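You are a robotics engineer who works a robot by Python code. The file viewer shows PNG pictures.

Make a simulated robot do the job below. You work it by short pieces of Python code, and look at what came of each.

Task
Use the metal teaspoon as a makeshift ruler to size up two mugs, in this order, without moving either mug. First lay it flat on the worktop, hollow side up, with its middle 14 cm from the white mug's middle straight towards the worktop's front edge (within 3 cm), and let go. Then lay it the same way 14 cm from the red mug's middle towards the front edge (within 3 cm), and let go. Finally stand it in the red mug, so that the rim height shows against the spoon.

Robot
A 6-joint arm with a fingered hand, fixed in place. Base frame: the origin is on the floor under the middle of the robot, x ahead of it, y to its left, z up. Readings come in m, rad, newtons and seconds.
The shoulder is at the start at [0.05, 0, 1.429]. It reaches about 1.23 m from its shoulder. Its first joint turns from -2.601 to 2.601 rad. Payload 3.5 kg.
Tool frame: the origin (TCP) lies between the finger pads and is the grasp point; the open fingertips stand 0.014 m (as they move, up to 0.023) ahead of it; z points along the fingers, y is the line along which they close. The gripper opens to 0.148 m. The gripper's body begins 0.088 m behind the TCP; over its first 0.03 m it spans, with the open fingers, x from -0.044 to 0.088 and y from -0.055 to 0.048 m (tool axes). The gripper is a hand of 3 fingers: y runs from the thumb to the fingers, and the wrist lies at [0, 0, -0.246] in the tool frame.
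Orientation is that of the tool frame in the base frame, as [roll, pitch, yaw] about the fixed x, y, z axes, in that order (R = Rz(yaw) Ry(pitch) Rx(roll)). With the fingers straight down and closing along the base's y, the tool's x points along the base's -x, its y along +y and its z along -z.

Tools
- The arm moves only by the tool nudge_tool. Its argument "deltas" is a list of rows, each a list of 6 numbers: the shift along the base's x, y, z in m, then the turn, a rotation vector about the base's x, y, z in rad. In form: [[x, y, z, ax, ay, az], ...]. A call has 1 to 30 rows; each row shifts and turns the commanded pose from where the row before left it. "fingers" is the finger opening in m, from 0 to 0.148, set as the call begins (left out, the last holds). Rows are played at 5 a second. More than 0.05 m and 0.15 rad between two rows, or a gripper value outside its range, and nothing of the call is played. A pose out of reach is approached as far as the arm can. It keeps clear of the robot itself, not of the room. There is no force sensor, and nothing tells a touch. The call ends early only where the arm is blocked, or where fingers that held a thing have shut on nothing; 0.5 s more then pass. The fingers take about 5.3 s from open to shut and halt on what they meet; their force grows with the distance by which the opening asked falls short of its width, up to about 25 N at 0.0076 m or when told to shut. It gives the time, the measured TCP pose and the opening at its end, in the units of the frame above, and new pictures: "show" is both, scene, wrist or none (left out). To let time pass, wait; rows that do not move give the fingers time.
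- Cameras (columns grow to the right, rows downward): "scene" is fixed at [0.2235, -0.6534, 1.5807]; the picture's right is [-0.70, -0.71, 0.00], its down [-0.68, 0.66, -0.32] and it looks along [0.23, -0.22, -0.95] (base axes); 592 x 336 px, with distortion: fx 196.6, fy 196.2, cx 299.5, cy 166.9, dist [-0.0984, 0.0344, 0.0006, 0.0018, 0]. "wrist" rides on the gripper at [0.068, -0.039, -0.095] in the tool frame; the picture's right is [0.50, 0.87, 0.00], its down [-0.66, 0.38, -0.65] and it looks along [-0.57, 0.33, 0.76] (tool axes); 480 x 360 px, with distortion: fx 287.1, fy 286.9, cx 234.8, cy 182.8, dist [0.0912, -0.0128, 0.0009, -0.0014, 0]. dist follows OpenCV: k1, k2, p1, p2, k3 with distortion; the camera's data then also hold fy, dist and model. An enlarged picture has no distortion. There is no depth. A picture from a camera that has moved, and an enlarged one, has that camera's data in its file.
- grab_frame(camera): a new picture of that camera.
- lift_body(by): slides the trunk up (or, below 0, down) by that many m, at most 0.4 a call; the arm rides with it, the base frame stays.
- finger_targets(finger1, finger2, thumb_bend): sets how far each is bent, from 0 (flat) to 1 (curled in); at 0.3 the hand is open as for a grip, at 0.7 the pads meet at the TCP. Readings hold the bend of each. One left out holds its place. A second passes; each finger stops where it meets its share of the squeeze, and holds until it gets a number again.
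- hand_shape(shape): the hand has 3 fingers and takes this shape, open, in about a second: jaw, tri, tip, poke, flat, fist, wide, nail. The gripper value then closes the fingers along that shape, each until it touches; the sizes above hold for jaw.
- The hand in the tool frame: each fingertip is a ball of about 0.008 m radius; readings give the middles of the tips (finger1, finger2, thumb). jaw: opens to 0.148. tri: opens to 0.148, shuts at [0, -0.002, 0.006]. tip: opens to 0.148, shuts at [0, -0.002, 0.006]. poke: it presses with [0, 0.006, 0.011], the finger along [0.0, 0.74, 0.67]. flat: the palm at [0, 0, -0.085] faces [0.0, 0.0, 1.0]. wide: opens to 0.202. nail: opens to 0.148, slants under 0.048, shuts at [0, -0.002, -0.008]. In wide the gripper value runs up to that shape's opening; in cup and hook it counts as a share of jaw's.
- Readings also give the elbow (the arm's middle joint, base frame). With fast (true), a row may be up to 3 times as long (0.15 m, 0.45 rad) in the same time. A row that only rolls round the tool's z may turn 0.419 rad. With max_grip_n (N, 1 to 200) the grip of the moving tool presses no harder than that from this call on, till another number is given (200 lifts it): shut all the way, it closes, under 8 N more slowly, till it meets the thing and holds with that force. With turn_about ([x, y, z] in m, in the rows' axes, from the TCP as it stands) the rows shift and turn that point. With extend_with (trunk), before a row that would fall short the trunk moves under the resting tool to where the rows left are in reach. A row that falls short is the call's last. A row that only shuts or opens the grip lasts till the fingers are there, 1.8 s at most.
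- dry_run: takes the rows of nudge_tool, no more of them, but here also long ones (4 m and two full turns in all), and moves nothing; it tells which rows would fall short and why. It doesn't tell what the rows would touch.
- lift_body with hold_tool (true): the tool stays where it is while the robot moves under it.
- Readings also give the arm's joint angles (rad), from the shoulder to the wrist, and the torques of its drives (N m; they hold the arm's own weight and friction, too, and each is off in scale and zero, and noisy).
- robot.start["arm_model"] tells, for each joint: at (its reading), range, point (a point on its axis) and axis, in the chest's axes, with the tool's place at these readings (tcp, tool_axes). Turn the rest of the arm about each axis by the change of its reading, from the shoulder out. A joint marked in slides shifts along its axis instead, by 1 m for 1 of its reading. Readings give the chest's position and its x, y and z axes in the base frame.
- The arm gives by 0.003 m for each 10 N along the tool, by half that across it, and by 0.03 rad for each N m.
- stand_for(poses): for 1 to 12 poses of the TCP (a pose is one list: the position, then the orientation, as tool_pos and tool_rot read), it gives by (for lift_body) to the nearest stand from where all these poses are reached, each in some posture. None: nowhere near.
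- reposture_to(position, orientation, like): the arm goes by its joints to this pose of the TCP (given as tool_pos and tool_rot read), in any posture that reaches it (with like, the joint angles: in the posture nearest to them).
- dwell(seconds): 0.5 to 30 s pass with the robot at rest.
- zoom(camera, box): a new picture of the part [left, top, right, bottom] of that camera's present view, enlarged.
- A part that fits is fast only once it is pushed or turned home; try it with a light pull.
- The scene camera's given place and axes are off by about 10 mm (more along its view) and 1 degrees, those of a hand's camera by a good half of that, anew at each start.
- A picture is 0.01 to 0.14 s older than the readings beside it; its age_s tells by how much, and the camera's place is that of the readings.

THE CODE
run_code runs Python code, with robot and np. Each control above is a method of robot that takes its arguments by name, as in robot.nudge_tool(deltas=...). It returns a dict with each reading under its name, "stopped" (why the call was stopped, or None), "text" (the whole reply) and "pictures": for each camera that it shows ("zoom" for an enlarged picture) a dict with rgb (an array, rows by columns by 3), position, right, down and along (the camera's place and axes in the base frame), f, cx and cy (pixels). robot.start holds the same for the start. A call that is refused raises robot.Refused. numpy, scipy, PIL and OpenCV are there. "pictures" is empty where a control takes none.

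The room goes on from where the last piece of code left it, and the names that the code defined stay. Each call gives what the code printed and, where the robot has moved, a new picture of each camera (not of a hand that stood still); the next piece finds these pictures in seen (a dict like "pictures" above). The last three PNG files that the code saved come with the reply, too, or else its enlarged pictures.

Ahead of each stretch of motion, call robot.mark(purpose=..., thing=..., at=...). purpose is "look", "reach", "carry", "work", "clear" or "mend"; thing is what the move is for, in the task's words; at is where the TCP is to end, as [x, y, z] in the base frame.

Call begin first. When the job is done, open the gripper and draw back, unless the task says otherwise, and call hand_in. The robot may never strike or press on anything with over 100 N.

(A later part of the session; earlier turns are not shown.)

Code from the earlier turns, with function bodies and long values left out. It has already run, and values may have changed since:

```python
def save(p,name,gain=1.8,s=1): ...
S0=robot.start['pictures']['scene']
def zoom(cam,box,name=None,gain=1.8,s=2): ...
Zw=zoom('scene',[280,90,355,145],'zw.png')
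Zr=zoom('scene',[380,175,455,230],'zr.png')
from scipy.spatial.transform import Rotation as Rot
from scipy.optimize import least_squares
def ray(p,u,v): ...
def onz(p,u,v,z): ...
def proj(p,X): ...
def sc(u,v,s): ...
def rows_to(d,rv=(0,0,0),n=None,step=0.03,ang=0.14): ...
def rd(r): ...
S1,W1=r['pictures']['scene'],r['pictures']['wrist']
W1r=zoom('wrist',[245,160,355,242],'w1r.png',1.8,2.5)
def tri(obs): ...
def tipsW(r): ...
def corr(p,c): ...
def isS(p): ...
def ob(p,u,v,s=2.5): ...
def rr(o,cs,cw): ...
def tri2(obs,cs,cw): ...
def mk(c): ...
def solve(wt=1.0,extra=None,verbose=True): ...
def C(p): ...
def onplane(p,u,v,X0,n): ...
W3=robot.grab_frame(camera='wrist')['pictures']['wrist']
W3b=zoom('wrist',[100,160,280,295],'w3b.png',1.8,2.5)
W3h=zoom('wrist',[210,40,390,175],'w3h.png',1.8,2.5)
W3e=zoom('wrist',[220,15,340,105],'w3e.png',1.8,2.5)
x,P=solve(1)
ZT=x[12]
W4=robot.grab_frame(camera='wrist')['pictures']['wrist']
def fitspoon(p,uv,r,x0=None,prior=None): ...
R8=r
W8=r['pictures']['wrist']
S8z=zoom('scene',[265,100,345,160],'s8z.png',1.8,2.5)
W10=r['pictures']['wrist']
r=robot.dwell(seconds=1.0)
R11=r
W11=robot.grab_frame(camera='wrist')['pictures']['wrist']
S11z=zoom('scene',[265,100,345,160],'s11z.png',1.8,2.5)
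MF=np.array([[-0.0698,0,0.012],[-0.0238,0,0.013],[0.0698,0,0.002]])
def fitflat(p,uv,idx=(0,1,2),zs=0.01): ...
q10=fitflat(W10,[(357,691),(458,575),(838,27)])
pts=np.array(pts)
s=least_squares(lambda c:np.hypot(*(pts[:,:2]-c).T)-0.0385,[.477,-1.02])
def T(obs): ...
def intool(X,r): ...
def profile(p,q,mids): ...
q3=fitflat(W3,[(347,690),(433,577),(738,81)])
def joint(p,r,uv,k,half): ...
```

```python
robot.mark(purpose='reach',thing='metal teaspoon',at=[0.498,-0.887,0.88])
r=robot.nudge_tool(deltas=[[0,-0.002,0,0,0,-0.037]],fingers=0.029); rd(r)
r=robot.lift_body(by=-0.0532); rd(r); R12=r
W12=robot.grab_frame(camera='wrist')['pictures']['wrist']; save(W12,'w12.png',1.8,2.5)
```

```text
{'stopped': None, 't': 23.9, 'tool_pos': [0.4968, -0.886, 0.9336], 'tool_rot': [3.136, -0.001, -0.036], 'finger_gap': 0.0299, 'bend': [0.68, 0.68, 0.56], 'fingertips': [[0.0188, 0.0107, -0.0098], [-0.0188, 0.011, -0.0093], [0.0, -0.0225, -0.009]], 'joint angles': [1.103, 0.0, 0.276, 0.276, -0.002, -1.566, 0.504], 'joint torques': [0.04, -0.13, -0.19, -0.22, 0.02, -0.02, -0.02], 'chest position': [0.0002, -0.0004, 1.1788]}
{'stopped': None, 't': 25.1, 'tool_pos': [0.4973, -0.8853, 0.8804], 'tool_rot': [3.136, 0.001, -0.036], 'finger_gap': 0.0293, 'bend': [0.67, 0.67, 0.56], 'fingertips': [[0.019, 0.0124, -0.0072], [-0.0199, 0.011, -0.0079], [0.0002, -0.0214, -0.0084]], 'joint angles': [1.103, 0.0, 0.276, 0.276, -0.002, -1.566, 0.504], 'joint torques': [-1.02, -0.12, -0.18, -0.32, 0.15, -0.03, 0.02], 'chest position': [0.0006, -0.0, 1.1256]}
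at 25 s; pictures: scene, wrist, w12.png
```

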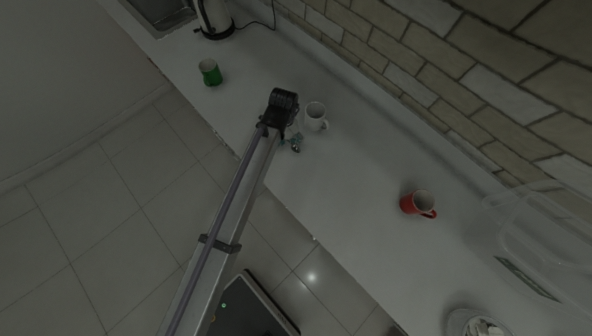

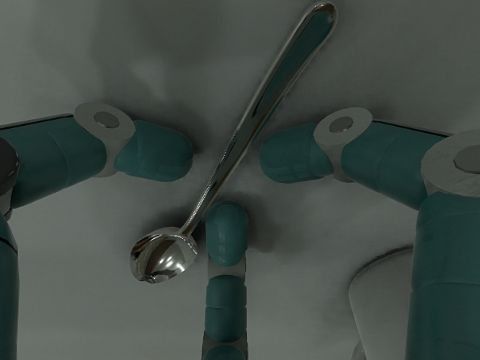

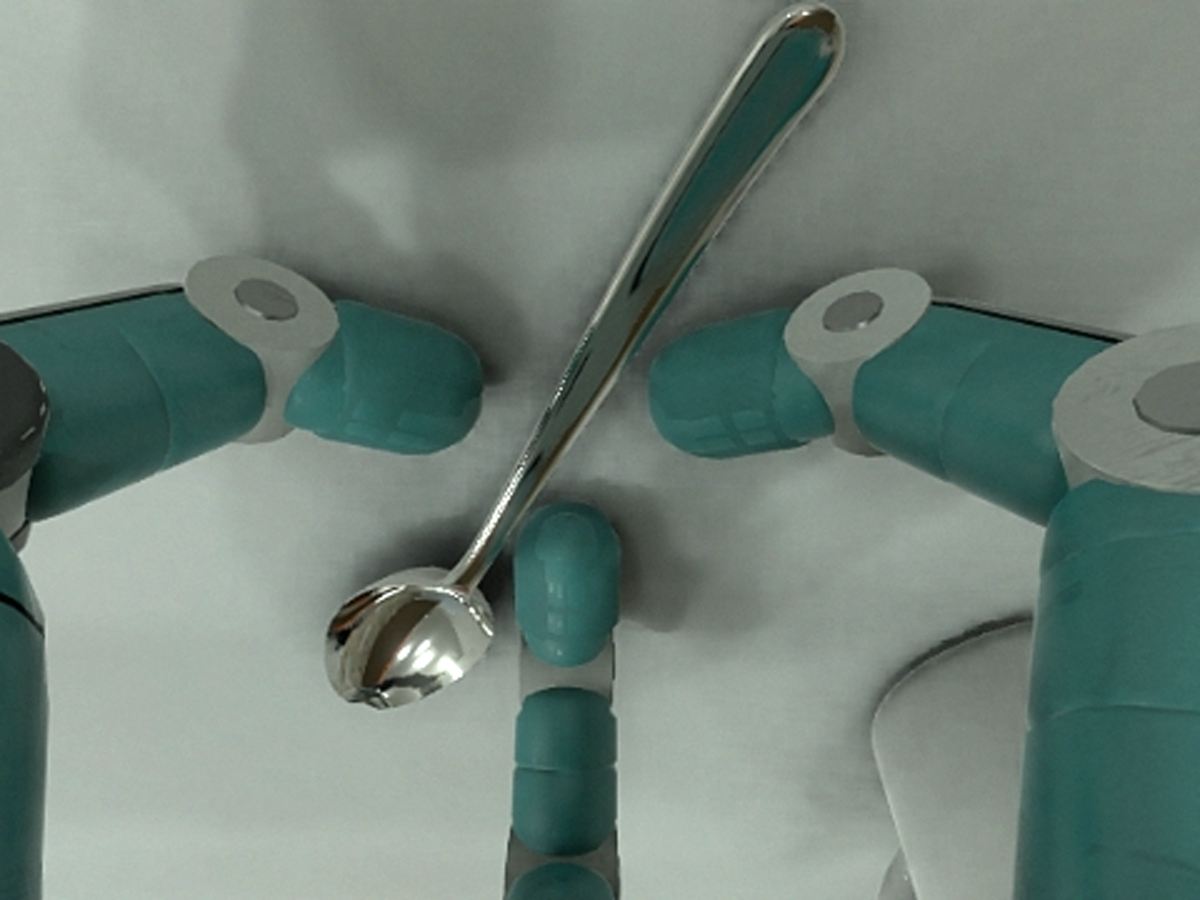

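```python
q12=fitflat(W12,[(362,706),(459,586),(829,10)]); print(intool(q12[:3],R12))
r=robot.nudge_tool(deltas=[[0]*6],fingers=0.0,max_grip_n=5,show='wrist'); rd(r); R13=r
W13=r['pictures']['wrist']; save(W13,'w13.png',1.8,2.5)
robot.mark(purpose='carry',thing='metal teaspoon, to 14 cm in front of the red mug',at=[-0.002,-0.896,0.881])
r=robot.lift_body(by=0.03); rd(r); R14=r
W14=robot.grab_frame(camera='wrist')['pictures']['wrist']; save(W14,'w14.png',1.8,2.5)
S14z=zoom('scene',[270,120,320,160],'s14z.png',1.8,2.5)
```

```text
[ 0.4903 -0.8837  0.8802 -0.0381] [ 0.9986  0.0558 -1.2533 -0.1883  0.2544  0.0929  0.0244]
[-0.007  -0.0013  0.0002]
{'stopped': None, 't': 27.2, 'tool_pos': [0.4973, -0.8855, 0.8802], 'tool_rot': [3.136, -0.001, -0.035], 'finger_gap': 0.0083, 'bend': [0.75, 0.74, 0.6], 'fingertips': [[0.006, 0.004, -0.0095], [-0.0079, 0.0046, -0.0092], [-0.0001, -0.0142, -0.0086]], 'joint angles': [1.103, 0.0, 0.276, 0.276, -0.002, -1.566, 0.504], 'joint torques': [0.31, -0.12, 0.31, 0.06, 0.02, -0.01, 0.02], 'chest position': [0.0007, -0.0001, 1.1257]}
{'stopped': None, 't': 28.2, 'tool_pos': [0.4975, -0.8865, 0.9087], 'tool_rot': [3.136, -0.001, -0.035], 'finger_gap': 0.008, 'bend': [0.75, 0.74, 0.6], 'fingertips': [[0.006, 0.004, -0.0095], [-0.0079, 0.0046, -0.0092], [-0.0001, -0.0142, -0.0086]], 'joint angles': [1.103, 0.0, 0.276, 0.276, -0.002, -1.566, 0.503], 'joint torques': [0.15, -0.11, -0.2, -0.2, 0.02, -0.03, 0.02], 'chest position': [-0.0001, -0.0006, 1.1543]}
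s14z.png (335, 592, 3) 1622.5 333.7 391.2
at 28 s; pictures: scene, wrist, w13.png, w14.png, s14z.png
```

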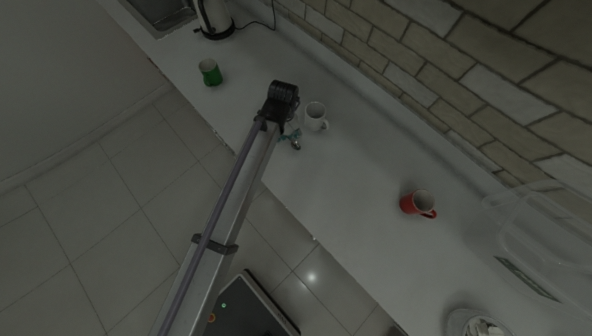

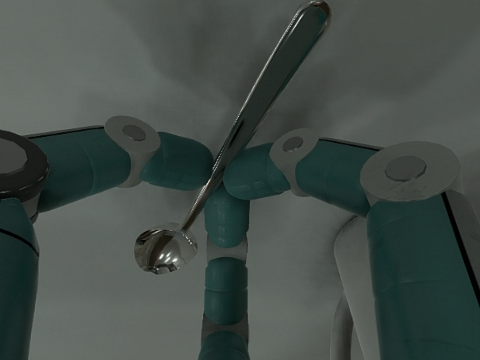

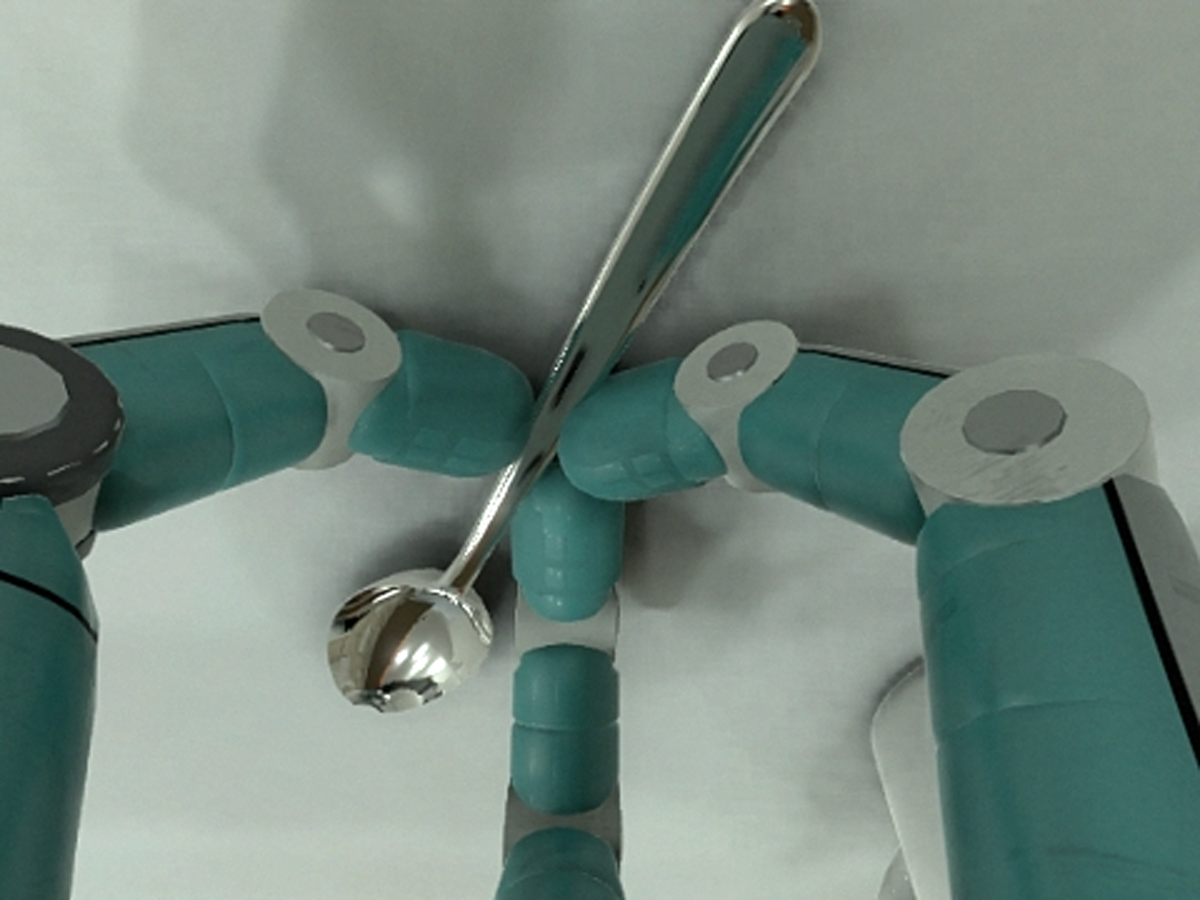

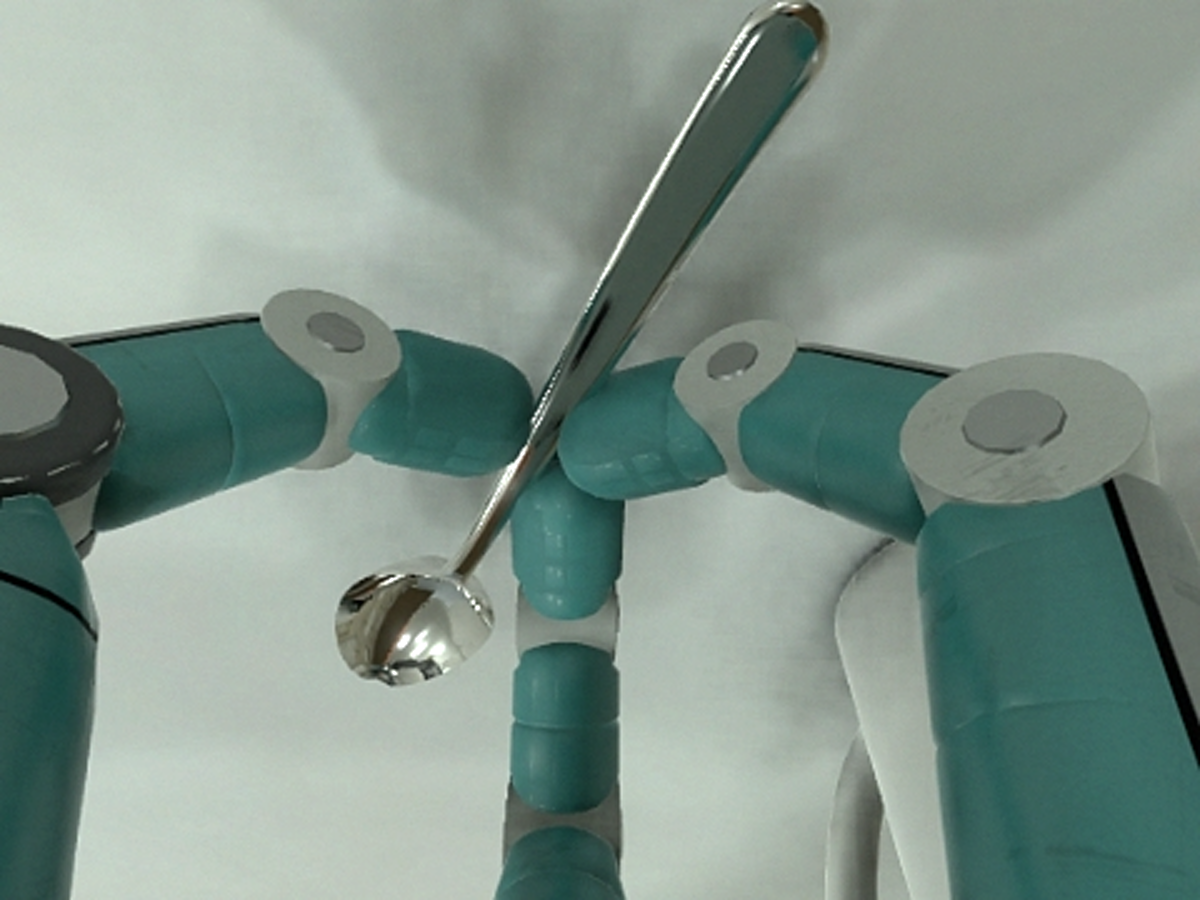

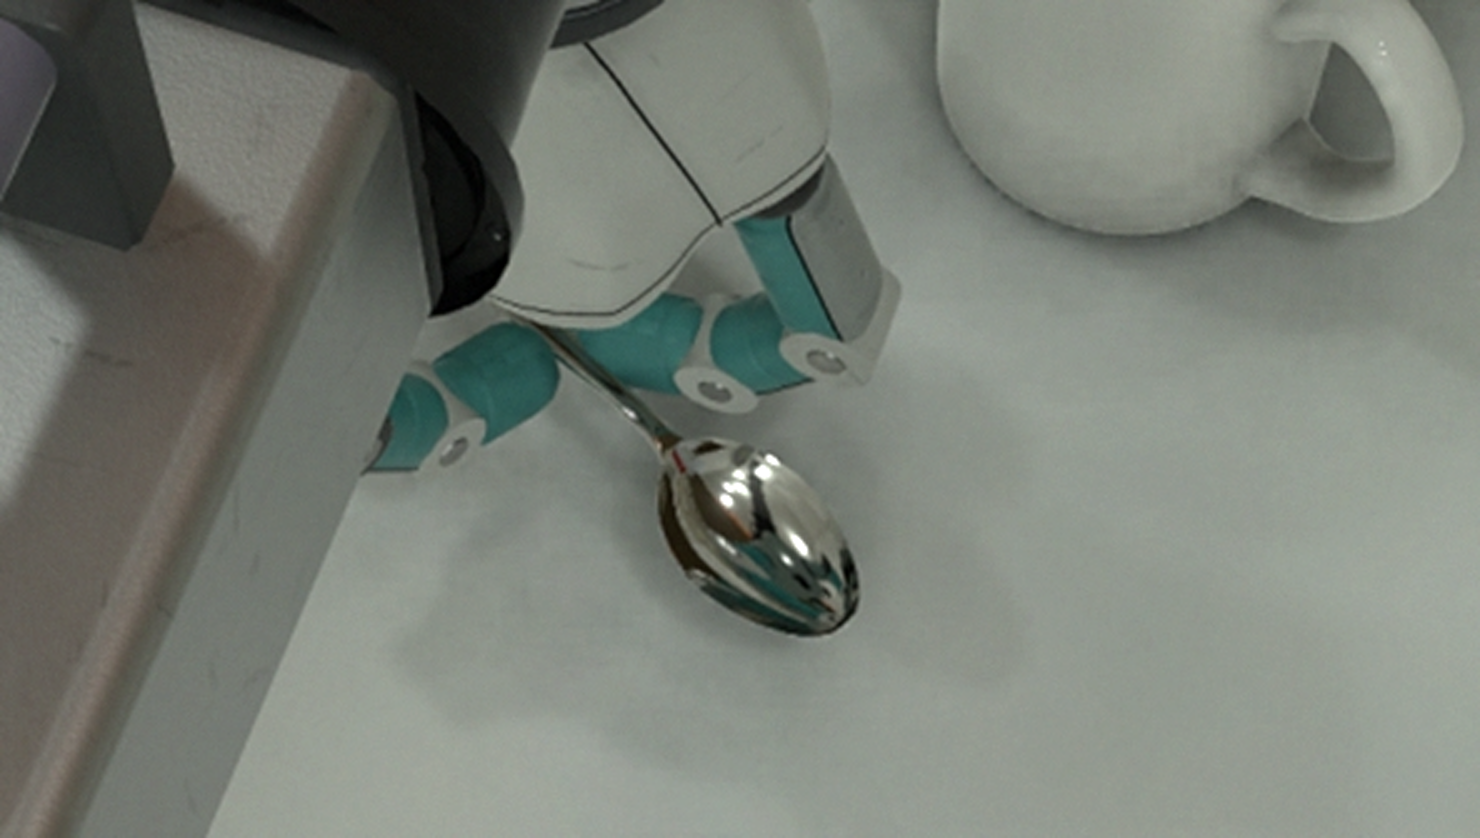

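```python
print('white handle',onz(C(Zw),*sc(730,450,2),0.93))
r=robot.nudge_tool(deltas=rows_to([-0.4995,-0.011,0],[0,0,0.02],step=0.03),show='wrist'); rd(r); R15=r
W15=r['pictures']['wrist']; save(W15,'w15.png',1.8,2.5)
if r['stopped'] is None and r['finger_gap']>0.006:
    r=robot.lift_body(by=-0.028); rd(r); R16=r
    W16=robot.grab_frame(camera='wrist')['pictures']['wrist']; save(W16,'w16.png',1.8,2.5)
```

```text
white handle [ 0.4059 -1.0304  0.93  ]
{'stopped': None, 't': 32.4, 'tool_pos': [-0.0038, -0.8959, 0.9094], 'tool_rot': [-3.141, 0.001, -0.018], 'finger_gap': 0.0076, 'bend': [0.75, 0.74, 0.6], 'fingertips': [[0.006, 0.004, -0.0095], [-0.0078, 0.0044, -0.009], [0.0003, -0.014, -0.0085]], 'joint angles': [1.63, 0.0, 0.229, 0.229, 0.0, -1.573, -0.042], 'joint torques': [0.7, -0.11, 0.37, 0.1, -0.06, -0.03, -0.01], 'chest position': [-0.0001, -0.0003, 1.1548]}
{'stopped': None, 't': 33.4, 'tool_pos': [-0.0029, -0.8959, 0.8819], 'tool_rot': [-3.141, 0.001, -0.018], 'finger_gap': 0.0079, 'bend': [0.75, 0.74, 0.6], 'fingertips': [[0.006, 0.004, -0.0095], [-0.0078, 0.0044, -0.009], [0.0, -0.014, -0.0087]], 'joint angles': [1.63, 0.0, 0.229, 0.229, 0.0, -1.573, -0.042], 'joint torques': [0.03, -0.11, 0.29, 0.03, 0.02, -0.06, 0.02], 'chest position': [0.0, -0.0005, 1.1273]}
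at 33 s; pictures: scene, wrist, w15.png, w16.png
```

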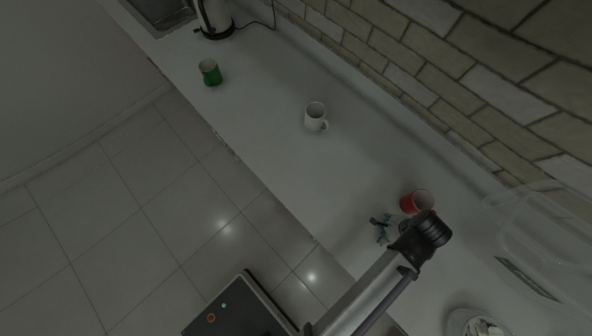

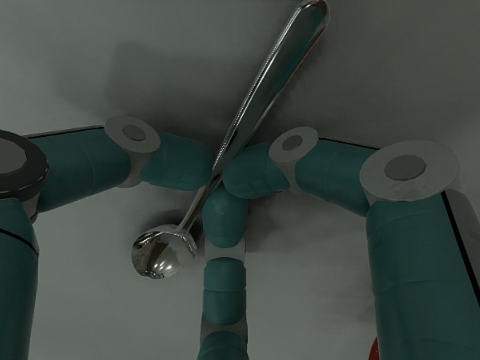

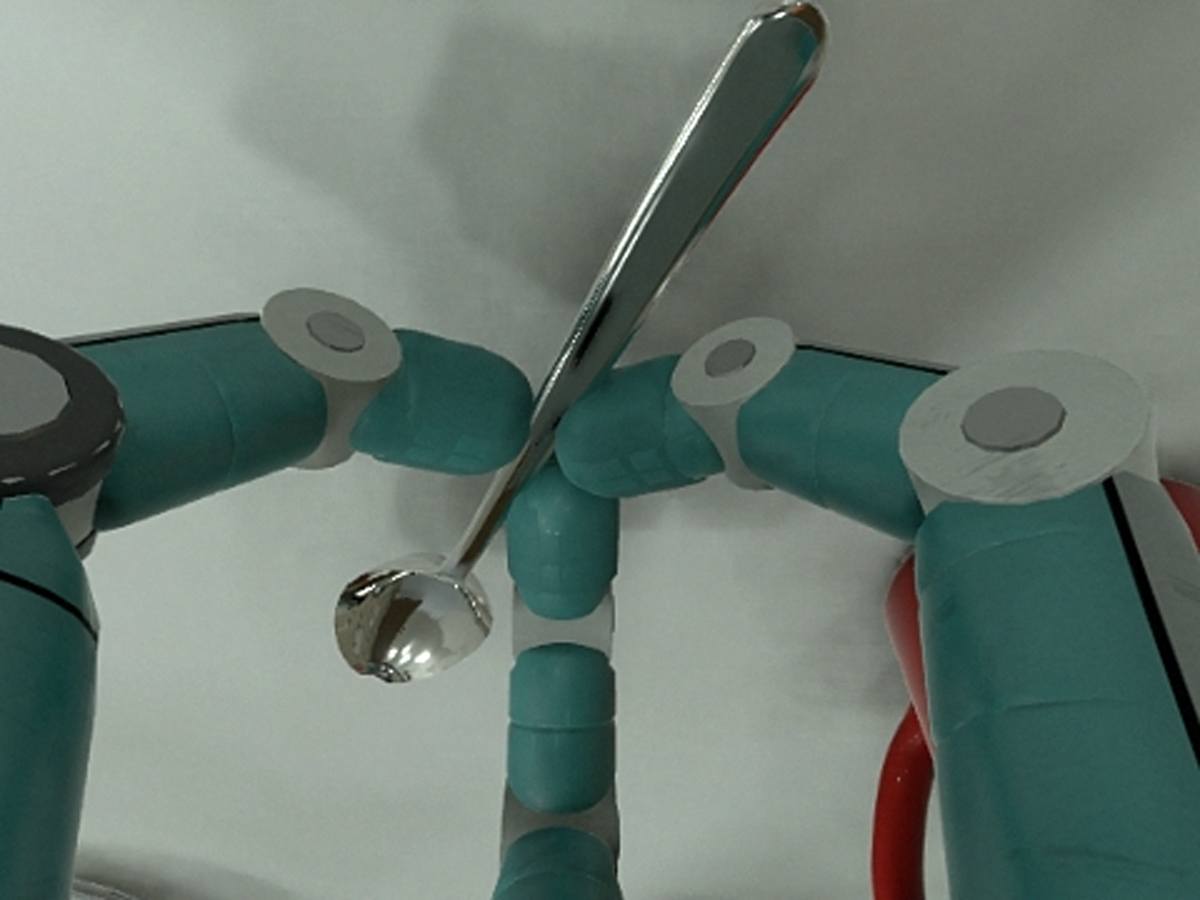

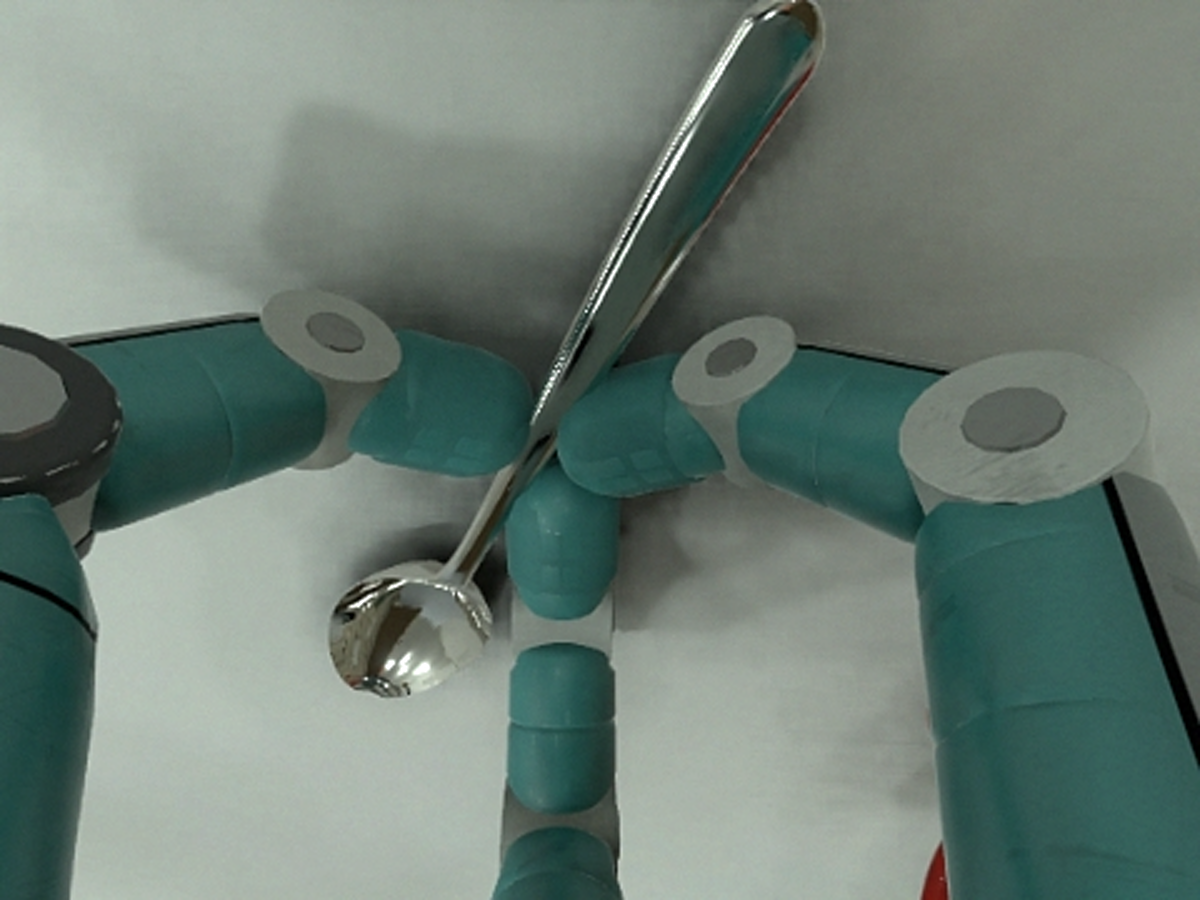

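```python
robot.mark(purpose='clear',thing='metal teaspoon, laid in front of the red mug',at=[-0.003,-0.896,0.932])
r=robot.nudge_tool(deltas=[[0]*6],fingers=0.031,show='wrist'); rd(r); R17=r; W17=r['pictures']['wrist']; save(W17,'w17.png',1.8,2.5)
r=robot.lift_body(by=0.05); rd(r)
r=robot.dwell(seconds=1.0); R18=r
W18=robot.grab_frame(camera='wrist')['pictures']['wrist']; save(W18,'w18.png',1.8,2.5)
S18z=zoom('scene',[350,185,440,255],'s18z.png',1.8,2.5)
```

```text
{'stopped': None, 't': 34.8, 'tool_pos': [-0.0029, -0.8959, 0.8819], 'tool_rot': [-3.141, 0.001, -0.018], 'finger_gap': 0.0297, 'bend': [0.67, 0.67, 0.54], 'fingertips': [[0.0197, 0.0119, -0.008], [-0.0199, 0.0112, -0.0074], [0.0002, -0.0242, -0.0082]], 'joint angles': [1.63, 0.0, 0.229, 0.229, 0.0, -1.573, -0.042], 'joint torques': [0.07, -0.12, 0.2, -0.31, 0.03, -0.04, 0.02], 'chest position': [0.0, -0.0005, 1.1273]}
{'stopped': None, 't': 36.1, 'tool_pos': [-0.0019, -0.8958, 0.9313], 'tool_rot': [-3.141, 0.001, -0.018], 'finger_gap': 0.0301, 'bend': [0.67, 0.67, 0.55], 'fingertips': [[0.0197, 0.0119, -0.008], [-0.0199, 0.0112, -0.0074], [0.0002, -0.0242, -0.0082]], 'joint angles': [1.63, 0.0, 0.229, 0.229, 0.0, -1.573, -0.042], 'joint torques': [0.31, -0.14, 0.15, 0.01, 0.02, -0.05, 0.0], 'chest position': [0.0005, 0.0002, 1.1765]}
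s18z.png (335, 592, 3) 878.0 -148.2 -81.6
at 37 s; pictures: scene, wrist, w17.png, w18.png, s18z.png
```

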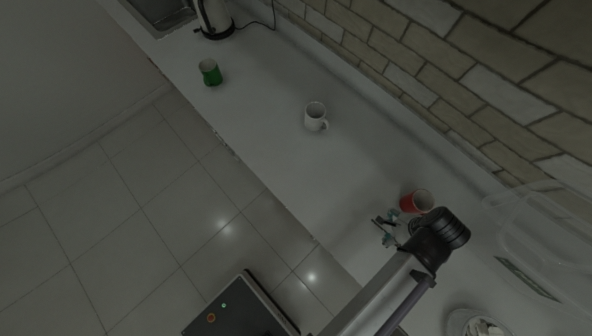

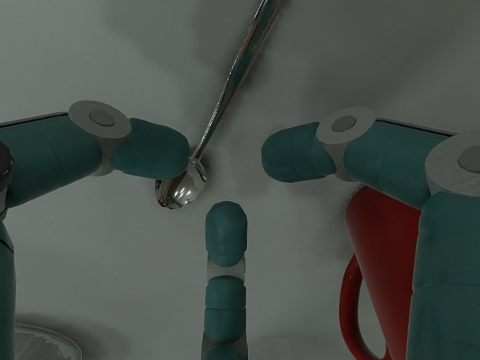

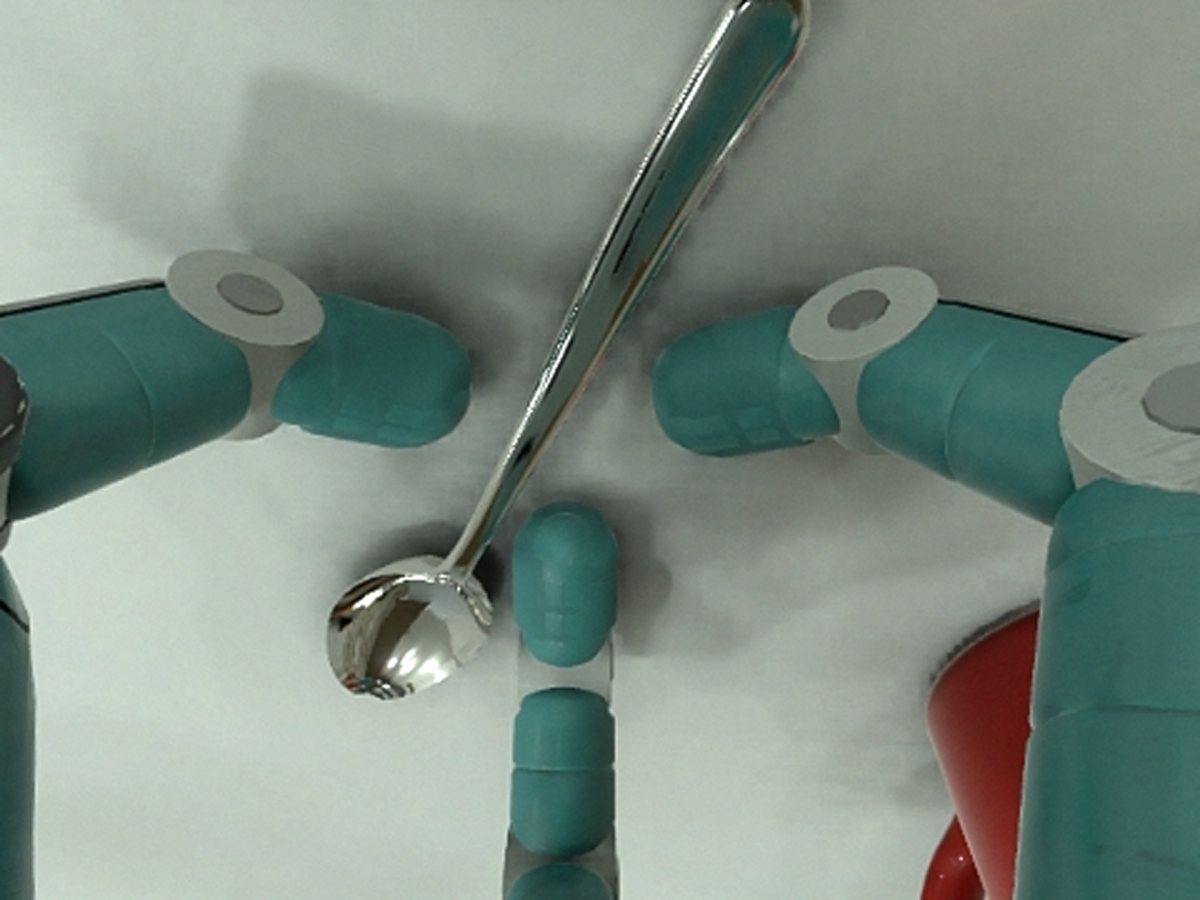

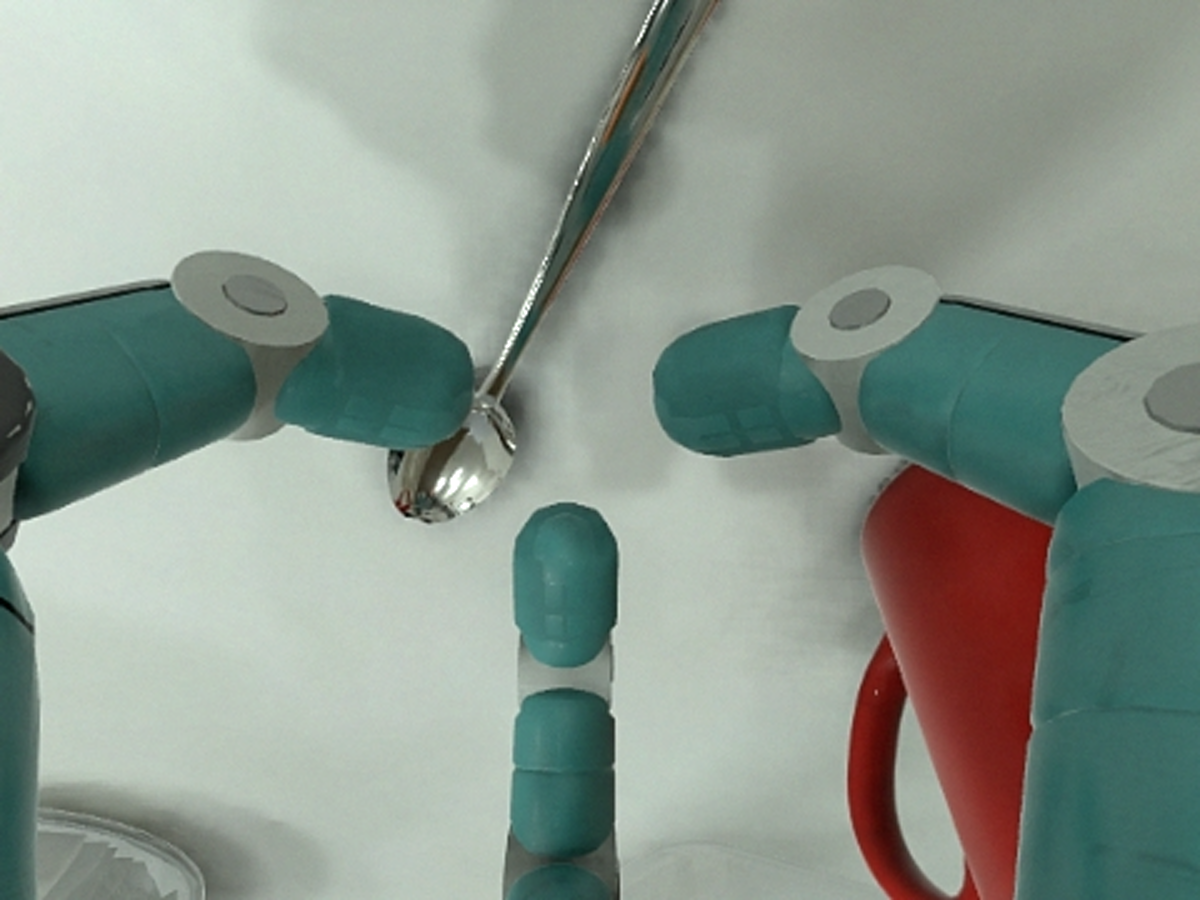

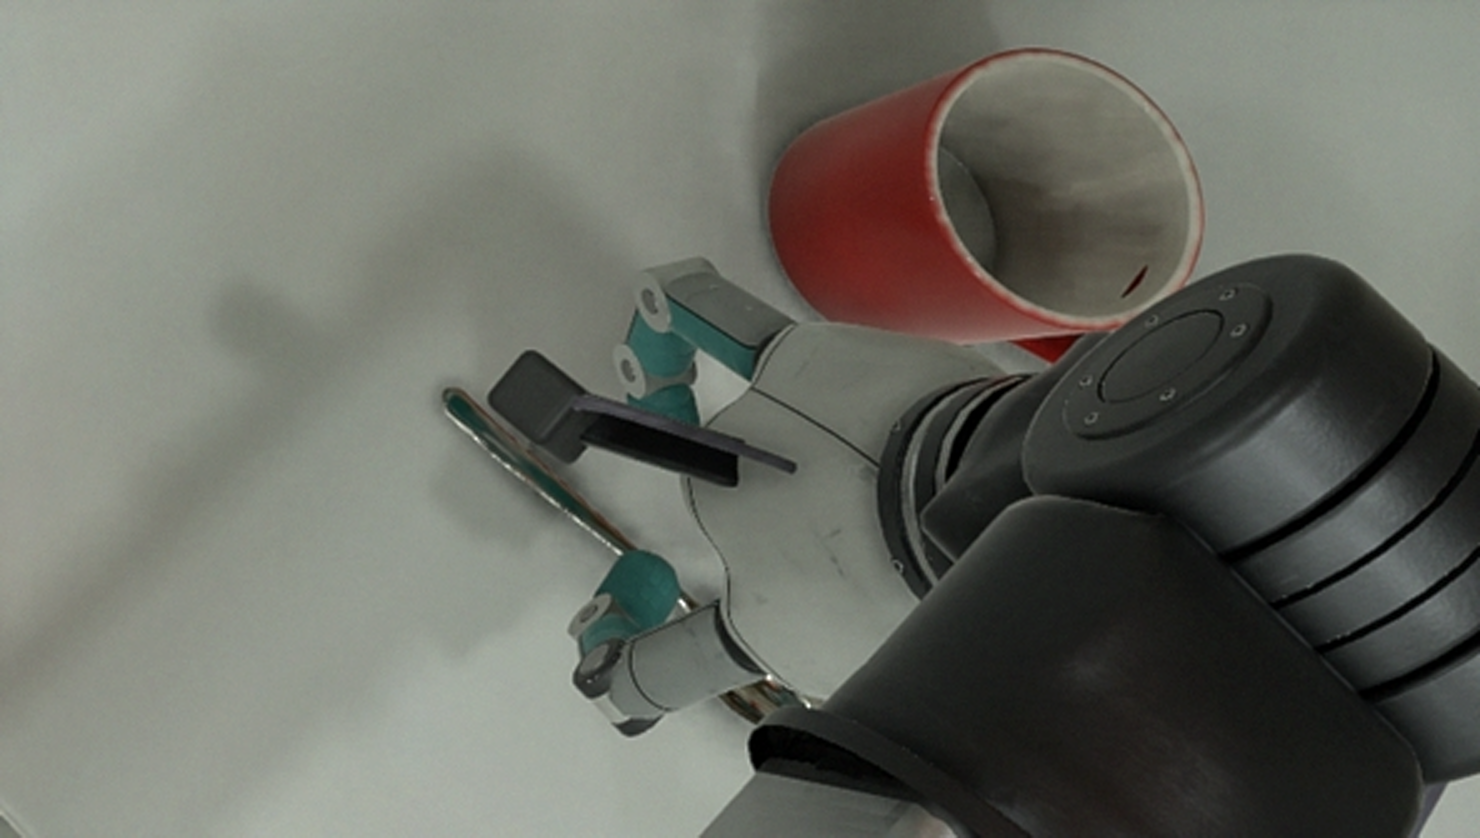

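```python
q17=fitflat(W17,[(368,696),(456,570)],(0,1),.0005)
q18=fitflat(W18,[(416,520),(486,400)],(0,1),.0005)
print('end scene',onz(C(S18z),*sc(446,392,2.5),0.882))
# handle edges near the end in W17
for a,b in [((722,15),(797,60)),((672,110),(737,150))]:
    print(onz(C(W17),*sc(*(np.add(a,b)/2),2.5),0.882))
pts=np.array([onz(C(W17),*sc(*uv,2.5),ZT+.003) for uv in [(1035,612),(1000,628),(960,657),(932,692)]]+[onz(C(W18),*sc(*uv,2.5),ZT+.003) for uv in [(912,465),(885,490),(867,520)]])
print(np.hypot(*(pts[:,:2]-x[15:17]).T),'red',x[15:20],'offset',q17[:2]-x[15:17])
print('box lid corner',T([(S0,1209,505),(W1,778,680)]))
print('box foot',onz(C(S0),*sc(1160,600,2.5),.88),onz(C(W1),*sc(640,628,2.5),.88),onz(C(W1),*sc(752,668,2.5),.88))
print('mug handle',T([(Zr,810*1.25,500*1.25),(W1r,350,790)]))
# inner rim and inner floor
for uv in [(625,178),(528,280),(690,440),(786,330)]:
    X=onz(C(Zr),*sc(*uv,2),x[17]); print('inner r',np.hypot(*(X[:2]-x[15:17])))
for z in (.884,.888,.892):
    print(z,[np.hypot(*(onz(C(Zr),*sc(*uv,2),z)[:2]-x[15:17])).round(4) for uv in [(532,266),(565,298),(586,345),(584,385)]])
```

```text
[-0.0105 -0.8913  0.8801 -0.0041] [ 0.2473 -0.9407 -0.2148  0.6307  0.2864]
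[-0.01   -0.8905  0.88    0.0076] [-0.1122  0.3215  0.0979 -0.2302 -0.0626]
end scene [ 0.0569 -0.8898  0.882 ]
[ 0.0533 -0.8894  0.882 ]
[ 0.0429 -0.8897  0.882 ]
[0.0365 0.0364 0.0356 0.0357 0.0371 0.0367 0.0361] red [-0.0109 -1.0326  0.9756  0.0397  0.0376] offset [0.0003 0.1413]
box lid corner (array([-0.218 , -1.2466,  0.8922]), [0.0036, 0.0036])
box foot [-0.2399 -1.0785  0.88  ] [-0.2311 -1.0941  0.88  ] [-0.2297 -1.2227  0.88  ]
mug handle (array([-0.078 , -1.0313,  0.9562]), [0.0023, 0.0023])
inner r 0.03630228595769978
inner r 0.03605967825012789
inner r 0.03641334418165179
inner r 0.03517560051251489
0.884 [np.float64(0.0352), np.float64(0.036), np.float64(0.0361), np.float64(0.0349)]
0.888 [np.float64(0.0331), np.float64(0.0334), np.float64(0.0335), np.float64(0.0327)]
0.892 [np.float64(0.031), np.float64(0.0309), np.float64(0.031), np.float64(0.0305)]
at 37 s; pictures: none, as the robot has not moved
```

```python
from scipy.optimize import minimize
MUG=np.array([x[15],x[16]]); ZR=x[17]
DR=np.array([[.866,.5,0],[-.866,.5,0],[0,-1,0]])
def handpts(rs):
    Pn=[];Rn=[]
    for d,r_ in zip(DR,rs):
        ch=[(r_,-.009,.009),(r_+.0225,-.018,.0115),(.051+(r_-.009)*.8,-.047,.015),(.035,-.095,.014)]
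        for a,b in zip(ch[:-1],ch[1:]):
            for t in np.linspace(0,1,7):
                c=np.array(a)*(1-t)+np.array(b)*t; Pn.append(d*c[0]+[0,0,c[1]]); Rn.append(c[2])
    for a in np.linspace(0,2*np.pi,18,endpoint=False):
        Pn.append([.04*np.cos(a),.04*np.sin(a),-.098]);Rn.append(.012)
    return np.array(Pn),np.array(Rn)
SP=np.array([[-.0698,0,.012],[-.06,.011,.012],[-.06,-.011,.012],[-.045,.0145,.012],[-.045,-.0145,.012],[-.045,0,.001],[-.06,0,.004],[-.024,0,.013],[-.01,0,.0145],[.002,0,.0117],[.009,0,.0097],[.017,0,.0076],[.022,0,.0065],[.0276,0,.0055],[.035,0,.0035],[.043,0,.002],[.05,0,.002],[.056,0,.002],[.063,0,.002],[.07,0,.002]])
COM=np.array([-.008,0,.007])
def dmug(X):
    rho=np.hypot(X[:,0]-MUG[0],X[:,1]-MUG[1]); zc=np.minimum(X[:,2],ZR-.002)
    rw=.0378-(ZR-zc)*.025
    return np.hypot(rho-rw,X[:,2]-zc)-.002, rho-rw
def Rtool(yaw,pitch,roll=0): return Rot.from_euler('z',yaw)*Rot.from_euler('y',pitch)*Rot.from_euler('x',np.pi+roll)
def plan(S,com,yaw,pitch,roll=0,cl=.005,cs=.003,verbose=True):
    H1,r1=handpts([.008,.008,.014]);H2,r2=handpts([.018]*3);H=np.r_[H1,H2];rh=np.r_[r1,r2]
    R_=Rtool(yaw,pitch,roll); Hh=R_.apply(H); Ss=R_.apply(S); c=R_.apply(com)
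    def con(p):
        d,sg=dmug(Ss+p)
        return np.r_[dmug(Hh+p)[0]-rh-cl,d-.0015-cs,-sg[:8]-.002-cs]*100
    best=None
    for k in range(12):
        p0=np.r_[MUG-Ss[3,:2]+np.random.uniform(-.02,.02,2),ZR+.04]
        s=minimize(lambda p:p[2],p0*100,constraints=dict(type='ineq',fun=lambda p:con(p/100)),method='SLSQP')
        if s.success and con(s.x/100).min()>-.01 and (best is None or s.x[2]/100<best[2]): best=s.x/100
    if best is None: print('none');return
    if verbose: print('pitch %.0f roll %.0f'%(np.degrees(pitch),np.degrees(roll)),'tcp',best,'tip over floor %.3f'%((Ss[0]+best)[2]-.888),'com fall %.3f'%((c+best)[2]-.939),'com off',((c+best)[:2]-MUG))
    return best
s0=.012; off=np.array([s0,0,0])
St=(SP-off)*[1,-1,-1]+[0,-.004,0]; ct=(COM-off)*[1,-1,-1]+[0,-.004,0]
for pitch in (-25,-30,-35,-40,-45,-50,-60,-75):
    for roll in (-15,0,15):
        plan(St,ct,np.radians(-60),np.radians(pitch),np.radians(roll))
```

```text
pitch -25 roll -15 tcp [ 0.0023 -1.1014  0.9848] tip over floor 0.072 com fall 0.043 com off [ 0.0078 -0.0482]
pitch -25 roll 0 tcp [ 0.0157 -1.0737  0.9868] tip over floor 0.075 com fall 0.046 com off [ 0.0195 -0.0209]
pitch -25 roll 15 tcp [ 0.0179 -1.0725  0.9896] tip over floor 0.078 com fall 0.049 com off [ 0.0199 -0.0203]
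pitch -30 roll -15 tcp [ 0.0122 -1.0726  0.9845] tip over floor 0.065 com fall 0.040 com off [ 0.0179 -0.0197]
pitch -30 roll 0 tcp [ 0.0148 -1.0717  0.9873] tip over floor 0.069 com fall 0.044 com off [ 0.0187 -0.0191]
pitch -30 roll 15 tcp [ 0.0175 -1.0704  0.9902] tip over floor 0.072 com fall 0.048 com off [ 0.0196 -0.0184]
pitch -35 roll -15 tcp [ 0.0103 -1.0702  0.9845] tip over floor 0.058 com fall 0.039 com off [ 0.0162 -0.0178]
pitch -35 roll 0 tcp [ 0.0141 -1.0691  0.9868] tip over floor 0.062 com fall 0.042 com off [ 0.0182 -0.0169]
pitch -35 roll 15 tcp [ 0.0247 -1.0682  0.9924] tip over floor 0.068 com fall 0.048 com off [ 0.0269 -0.0166]
pitch -40 roll -15 tcp [ 0.0183 -1.0665  0.9859] tip over floor 0.053 com fall 0.038 com off [ 0.0246 -0.0146]
pitch -40 roll 0 tcp [ 0.022  -1.0674  0.99  ] tip over floor 0.059 com fall 0.044 com off [ 0.0264 -0.0156]
pitch -40 roll 15 tcp [ 0.029  -1.069   0.9959] tip over floor 0.065 com fall 0.050 com off [ 0.0315 -0.0177]
pitch -45 roll -15 tcp [ 0.0215 -1.0692  0.9904] tip over floor 0.052 com fall 0.041 com off [ 0.0281 -0.018 ]
pitch -45 roll 0 tcp [ 0.0251 -1.0701  0.9938] tip over floor 0.056 com fall 0.046 com off [ 0.0299 -0.019 ]
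pitch -45 roll 15 tcp [ 0.0304 -1.0713  1.0006] tip over floor 0.064 com fall 0.053 com off [ 0.0332 -0.0207]
pitch -50 roll -15 tcp [ 0.0221 -1.0734  0.9941] tip over floor 0.050 com fall 0.043 com off [ 0.0293 -0.023 ]
pitch -50 roll 0 tcp [ 0.026  -1.0736  0.9982] tip over floor 0.055 com fall 0.048 com off [ 0.0312 -0.0232]
pitch -50 roll 15 tcp [ 0.0305 -1.0725  1.0059] tip over floor 0.063 com fall 0.057 com off [ 0.0337 -0.0226]
pitch -60 roll -15 tcp [-0.0145 -1.0721  1.0114] tip over floor 0.058 com fall 0.058 com off [-0.0062 -0.0238]
pitch -60 roll 0 tcp [-0.0089 -1.0773  1.0133] tip over floor 0.060 com fall 0.060 com off [-0.0026 -0.0288]
pitch -60 roll 15 tcp [-0.0041 -1.0785  1.0156] tip over floor 0.063 com fall 0.063 com off [ 0.0001 -0.0304]
pitch -75 roll -15 tcp [-0.0212 -1.0486  1.0216] tip over floor 0.057 com fall 0.065 com off [-0.0108 -0.004 ]
pitch -75 roll 0 tcp [-0.0197 -1.0488  1.0222] tip over floor 0.058 com fall 0.066 com off [-0.0114 -0.0039]
pitch -75 roll 15 tcp [-0.0175 -1.0555  1.0233] tip over floor 0.060 com fall 0.067 com off [-0.0112 -0.0109]
at 37 s; pictures: none, as the robot has not moved
```

```python
robot.mark(purpose='reach',thing='metal teaspoon',at=[0.002,-0.893,0.879])
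r=robot.nudge_tool(deltas=[[0.005,0.0025,0,0,0,0.03]]); rd(r)
r=robot.lift_body(by=-0.052); rd(r); R19=r
W19=robot.grab_frame(camera='wrist')['pictures']['wrist']; save(W19,'w19.png',1.8,2.5)
```

```text
{'stopped': None, 't': 37.5, 'tool_pos': [0.0015, -0.8928, 0.9323], 'tool_rot': [-3.14, 0.001, 0.01], 'finger_gap': 0.0301, 'bend': [0.67, 0.67, 0.55], 'fingertips': [[0.0197, 0.0119, -0.008], [-0.0199, 0.0112, -0.0074], [0.0002, -0.0242, -0.0082]], 'joint angles': [1.623, 0.0, 0.227, 0.227, 0.0, -1.573, -0.063], 'joint torques': [0.45, -0.13, 0.28, 0.16, -0.05, -0.01, -0.03], 'chest position': [0.0006, 0.0002, 1.1765]}
{'stopped': None, 't': 38.7, 'tool_pos': [0.0024, -0.8935, 0.8804], 'tool_rot': [-3.14, 0.001, 0.01], 'finger_gap': 0.0303, 'bend': [0.67, 0.67, 0.55], 'fingertips': [[0.0196, 0.0118, -0.0086], [-0.0199, 0.0112, -0.0074], [0.0, -0.023, -0.0083]], 'joint angles': [1.625, 0.0, 0.227, 0.227, 0.0, -1.573, -0.063], 'joint torques': [-0.55, -0.09, 0.26, 0.07, 0.04, -0.03, 0.03], 'chest position': [-0.0017, -0.0003, 1.1255]}
at 39 s; pictures: scene, wrist, w19.png
```

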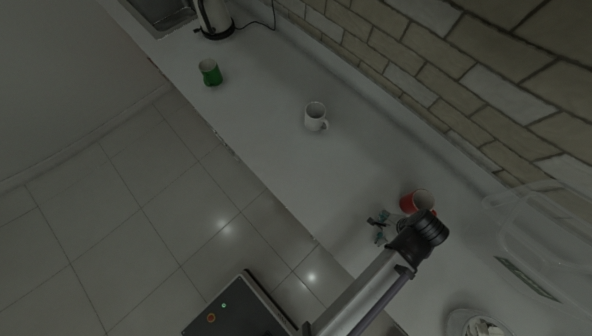

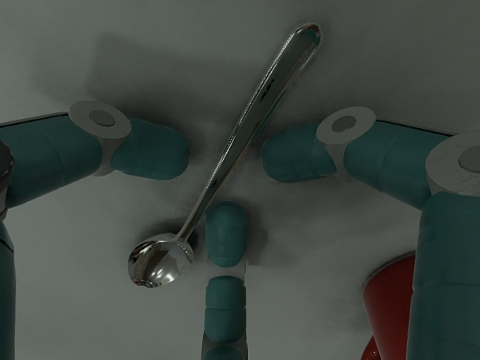

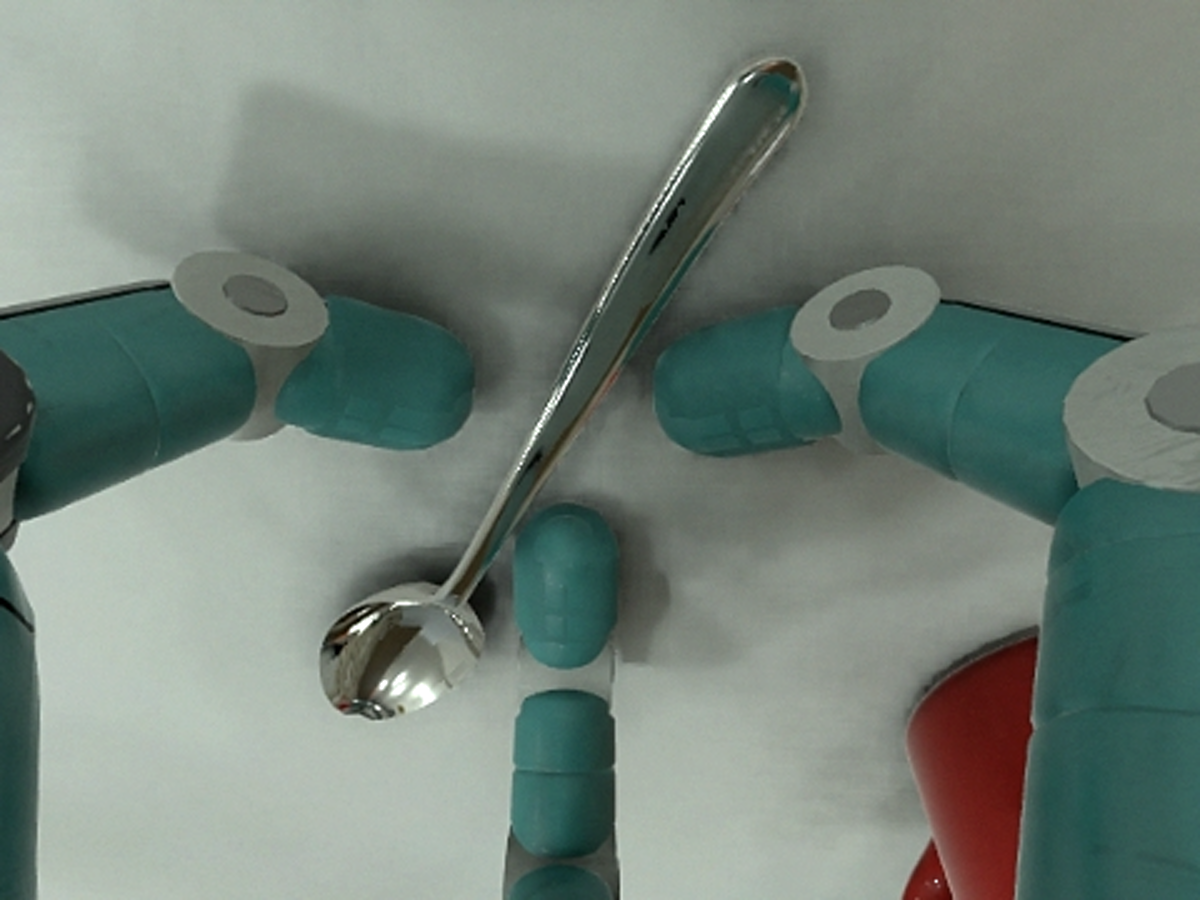

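```python
q19=fitflat(W19,[(360,717),(449,599),(791,64)]); print(intool(q19[:3],R19))
r=robot.nudge_tool(deltas=[[0]*6],fingers=0.0,max_grip_n=5,show='wrist'); rd(r); R20=r
W20=r['pictures']['wrist']; save(W20,'w20.png',1.8,2.5)
robot.mark(purpose='carry',thing='metal teaspoon, into the red mug',at=[0.03,-1.04,0.987])
r=robot.lift_body(by=0.03); rd(r); R21=r
W21=robot.grab_frame(camera='wrist')['pictures']['wrist']; save(W21,'w21.png',1.8,2.5)
S21z=zoom('scene',[360,200,420,250],'s21z.png',1.8,2.5)
```

```text
[-0.0122 -0.8907  0.8793  0.0139] [ 0.5415 -0.6196 -0.6869  0.5717  0.1399 -0.0228 -0.068 ]
[-0.0146 -0.0029  0.0011]
{'stopped': None, 't': 40.4, 'tool_pos': [0.0025, -0.8935, 0.8803], 'tool_rot': [-3.14, 0.001, 0.01], 'finger_gap': 0.0109, 'bend': [0.74, 0.74, 0.6], 'fingertips': [[0.0091, 0.0065, -0.0099], [-0.0087, 0.006, -0.0104], [0.0002, -0.0133, -0.0088]], 'joint angles': [1.625, 0.0, 0.227, 0.227, 0.0, -1.573, -0.063], 'joint torques': [0.27, -0.12, -0.21, -0.26, 0.02, -0.04, 0.02], 'chest position': [-0.0016, -0.0004, 1.1255]}
{'stopped': None, 't': 41.5, 'tool_pos': [0.0006, -0.8929, 0.9104], 'tool_rot': [-3.14, 0.001, 0.01], 'finger_gap': 0.0098, 'bend': [0.74, 0.74, 0.6], 'fingertips': [[0.0091, 0.0065, -0.0099], [-0.0096, 0.0053, -0.0093], [0.0002, -0.0133, -0.0088]], 'joint angles': [1.625, 0.0, 0.227, 0.227, 0.0, -1.573, -0.063], 'joint torques': [0.32, -0.11, 0.26, -0.05, 0.0, -0.04, 0.0], 'chest position': [-0.0004, -0.0, 1.155]}
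s21z.png (335, 592, 3) 1227.5 -287.7 -209.2
at 41 s; pictures: scene, wrist, w20.png, w21.png, s21z.png
```

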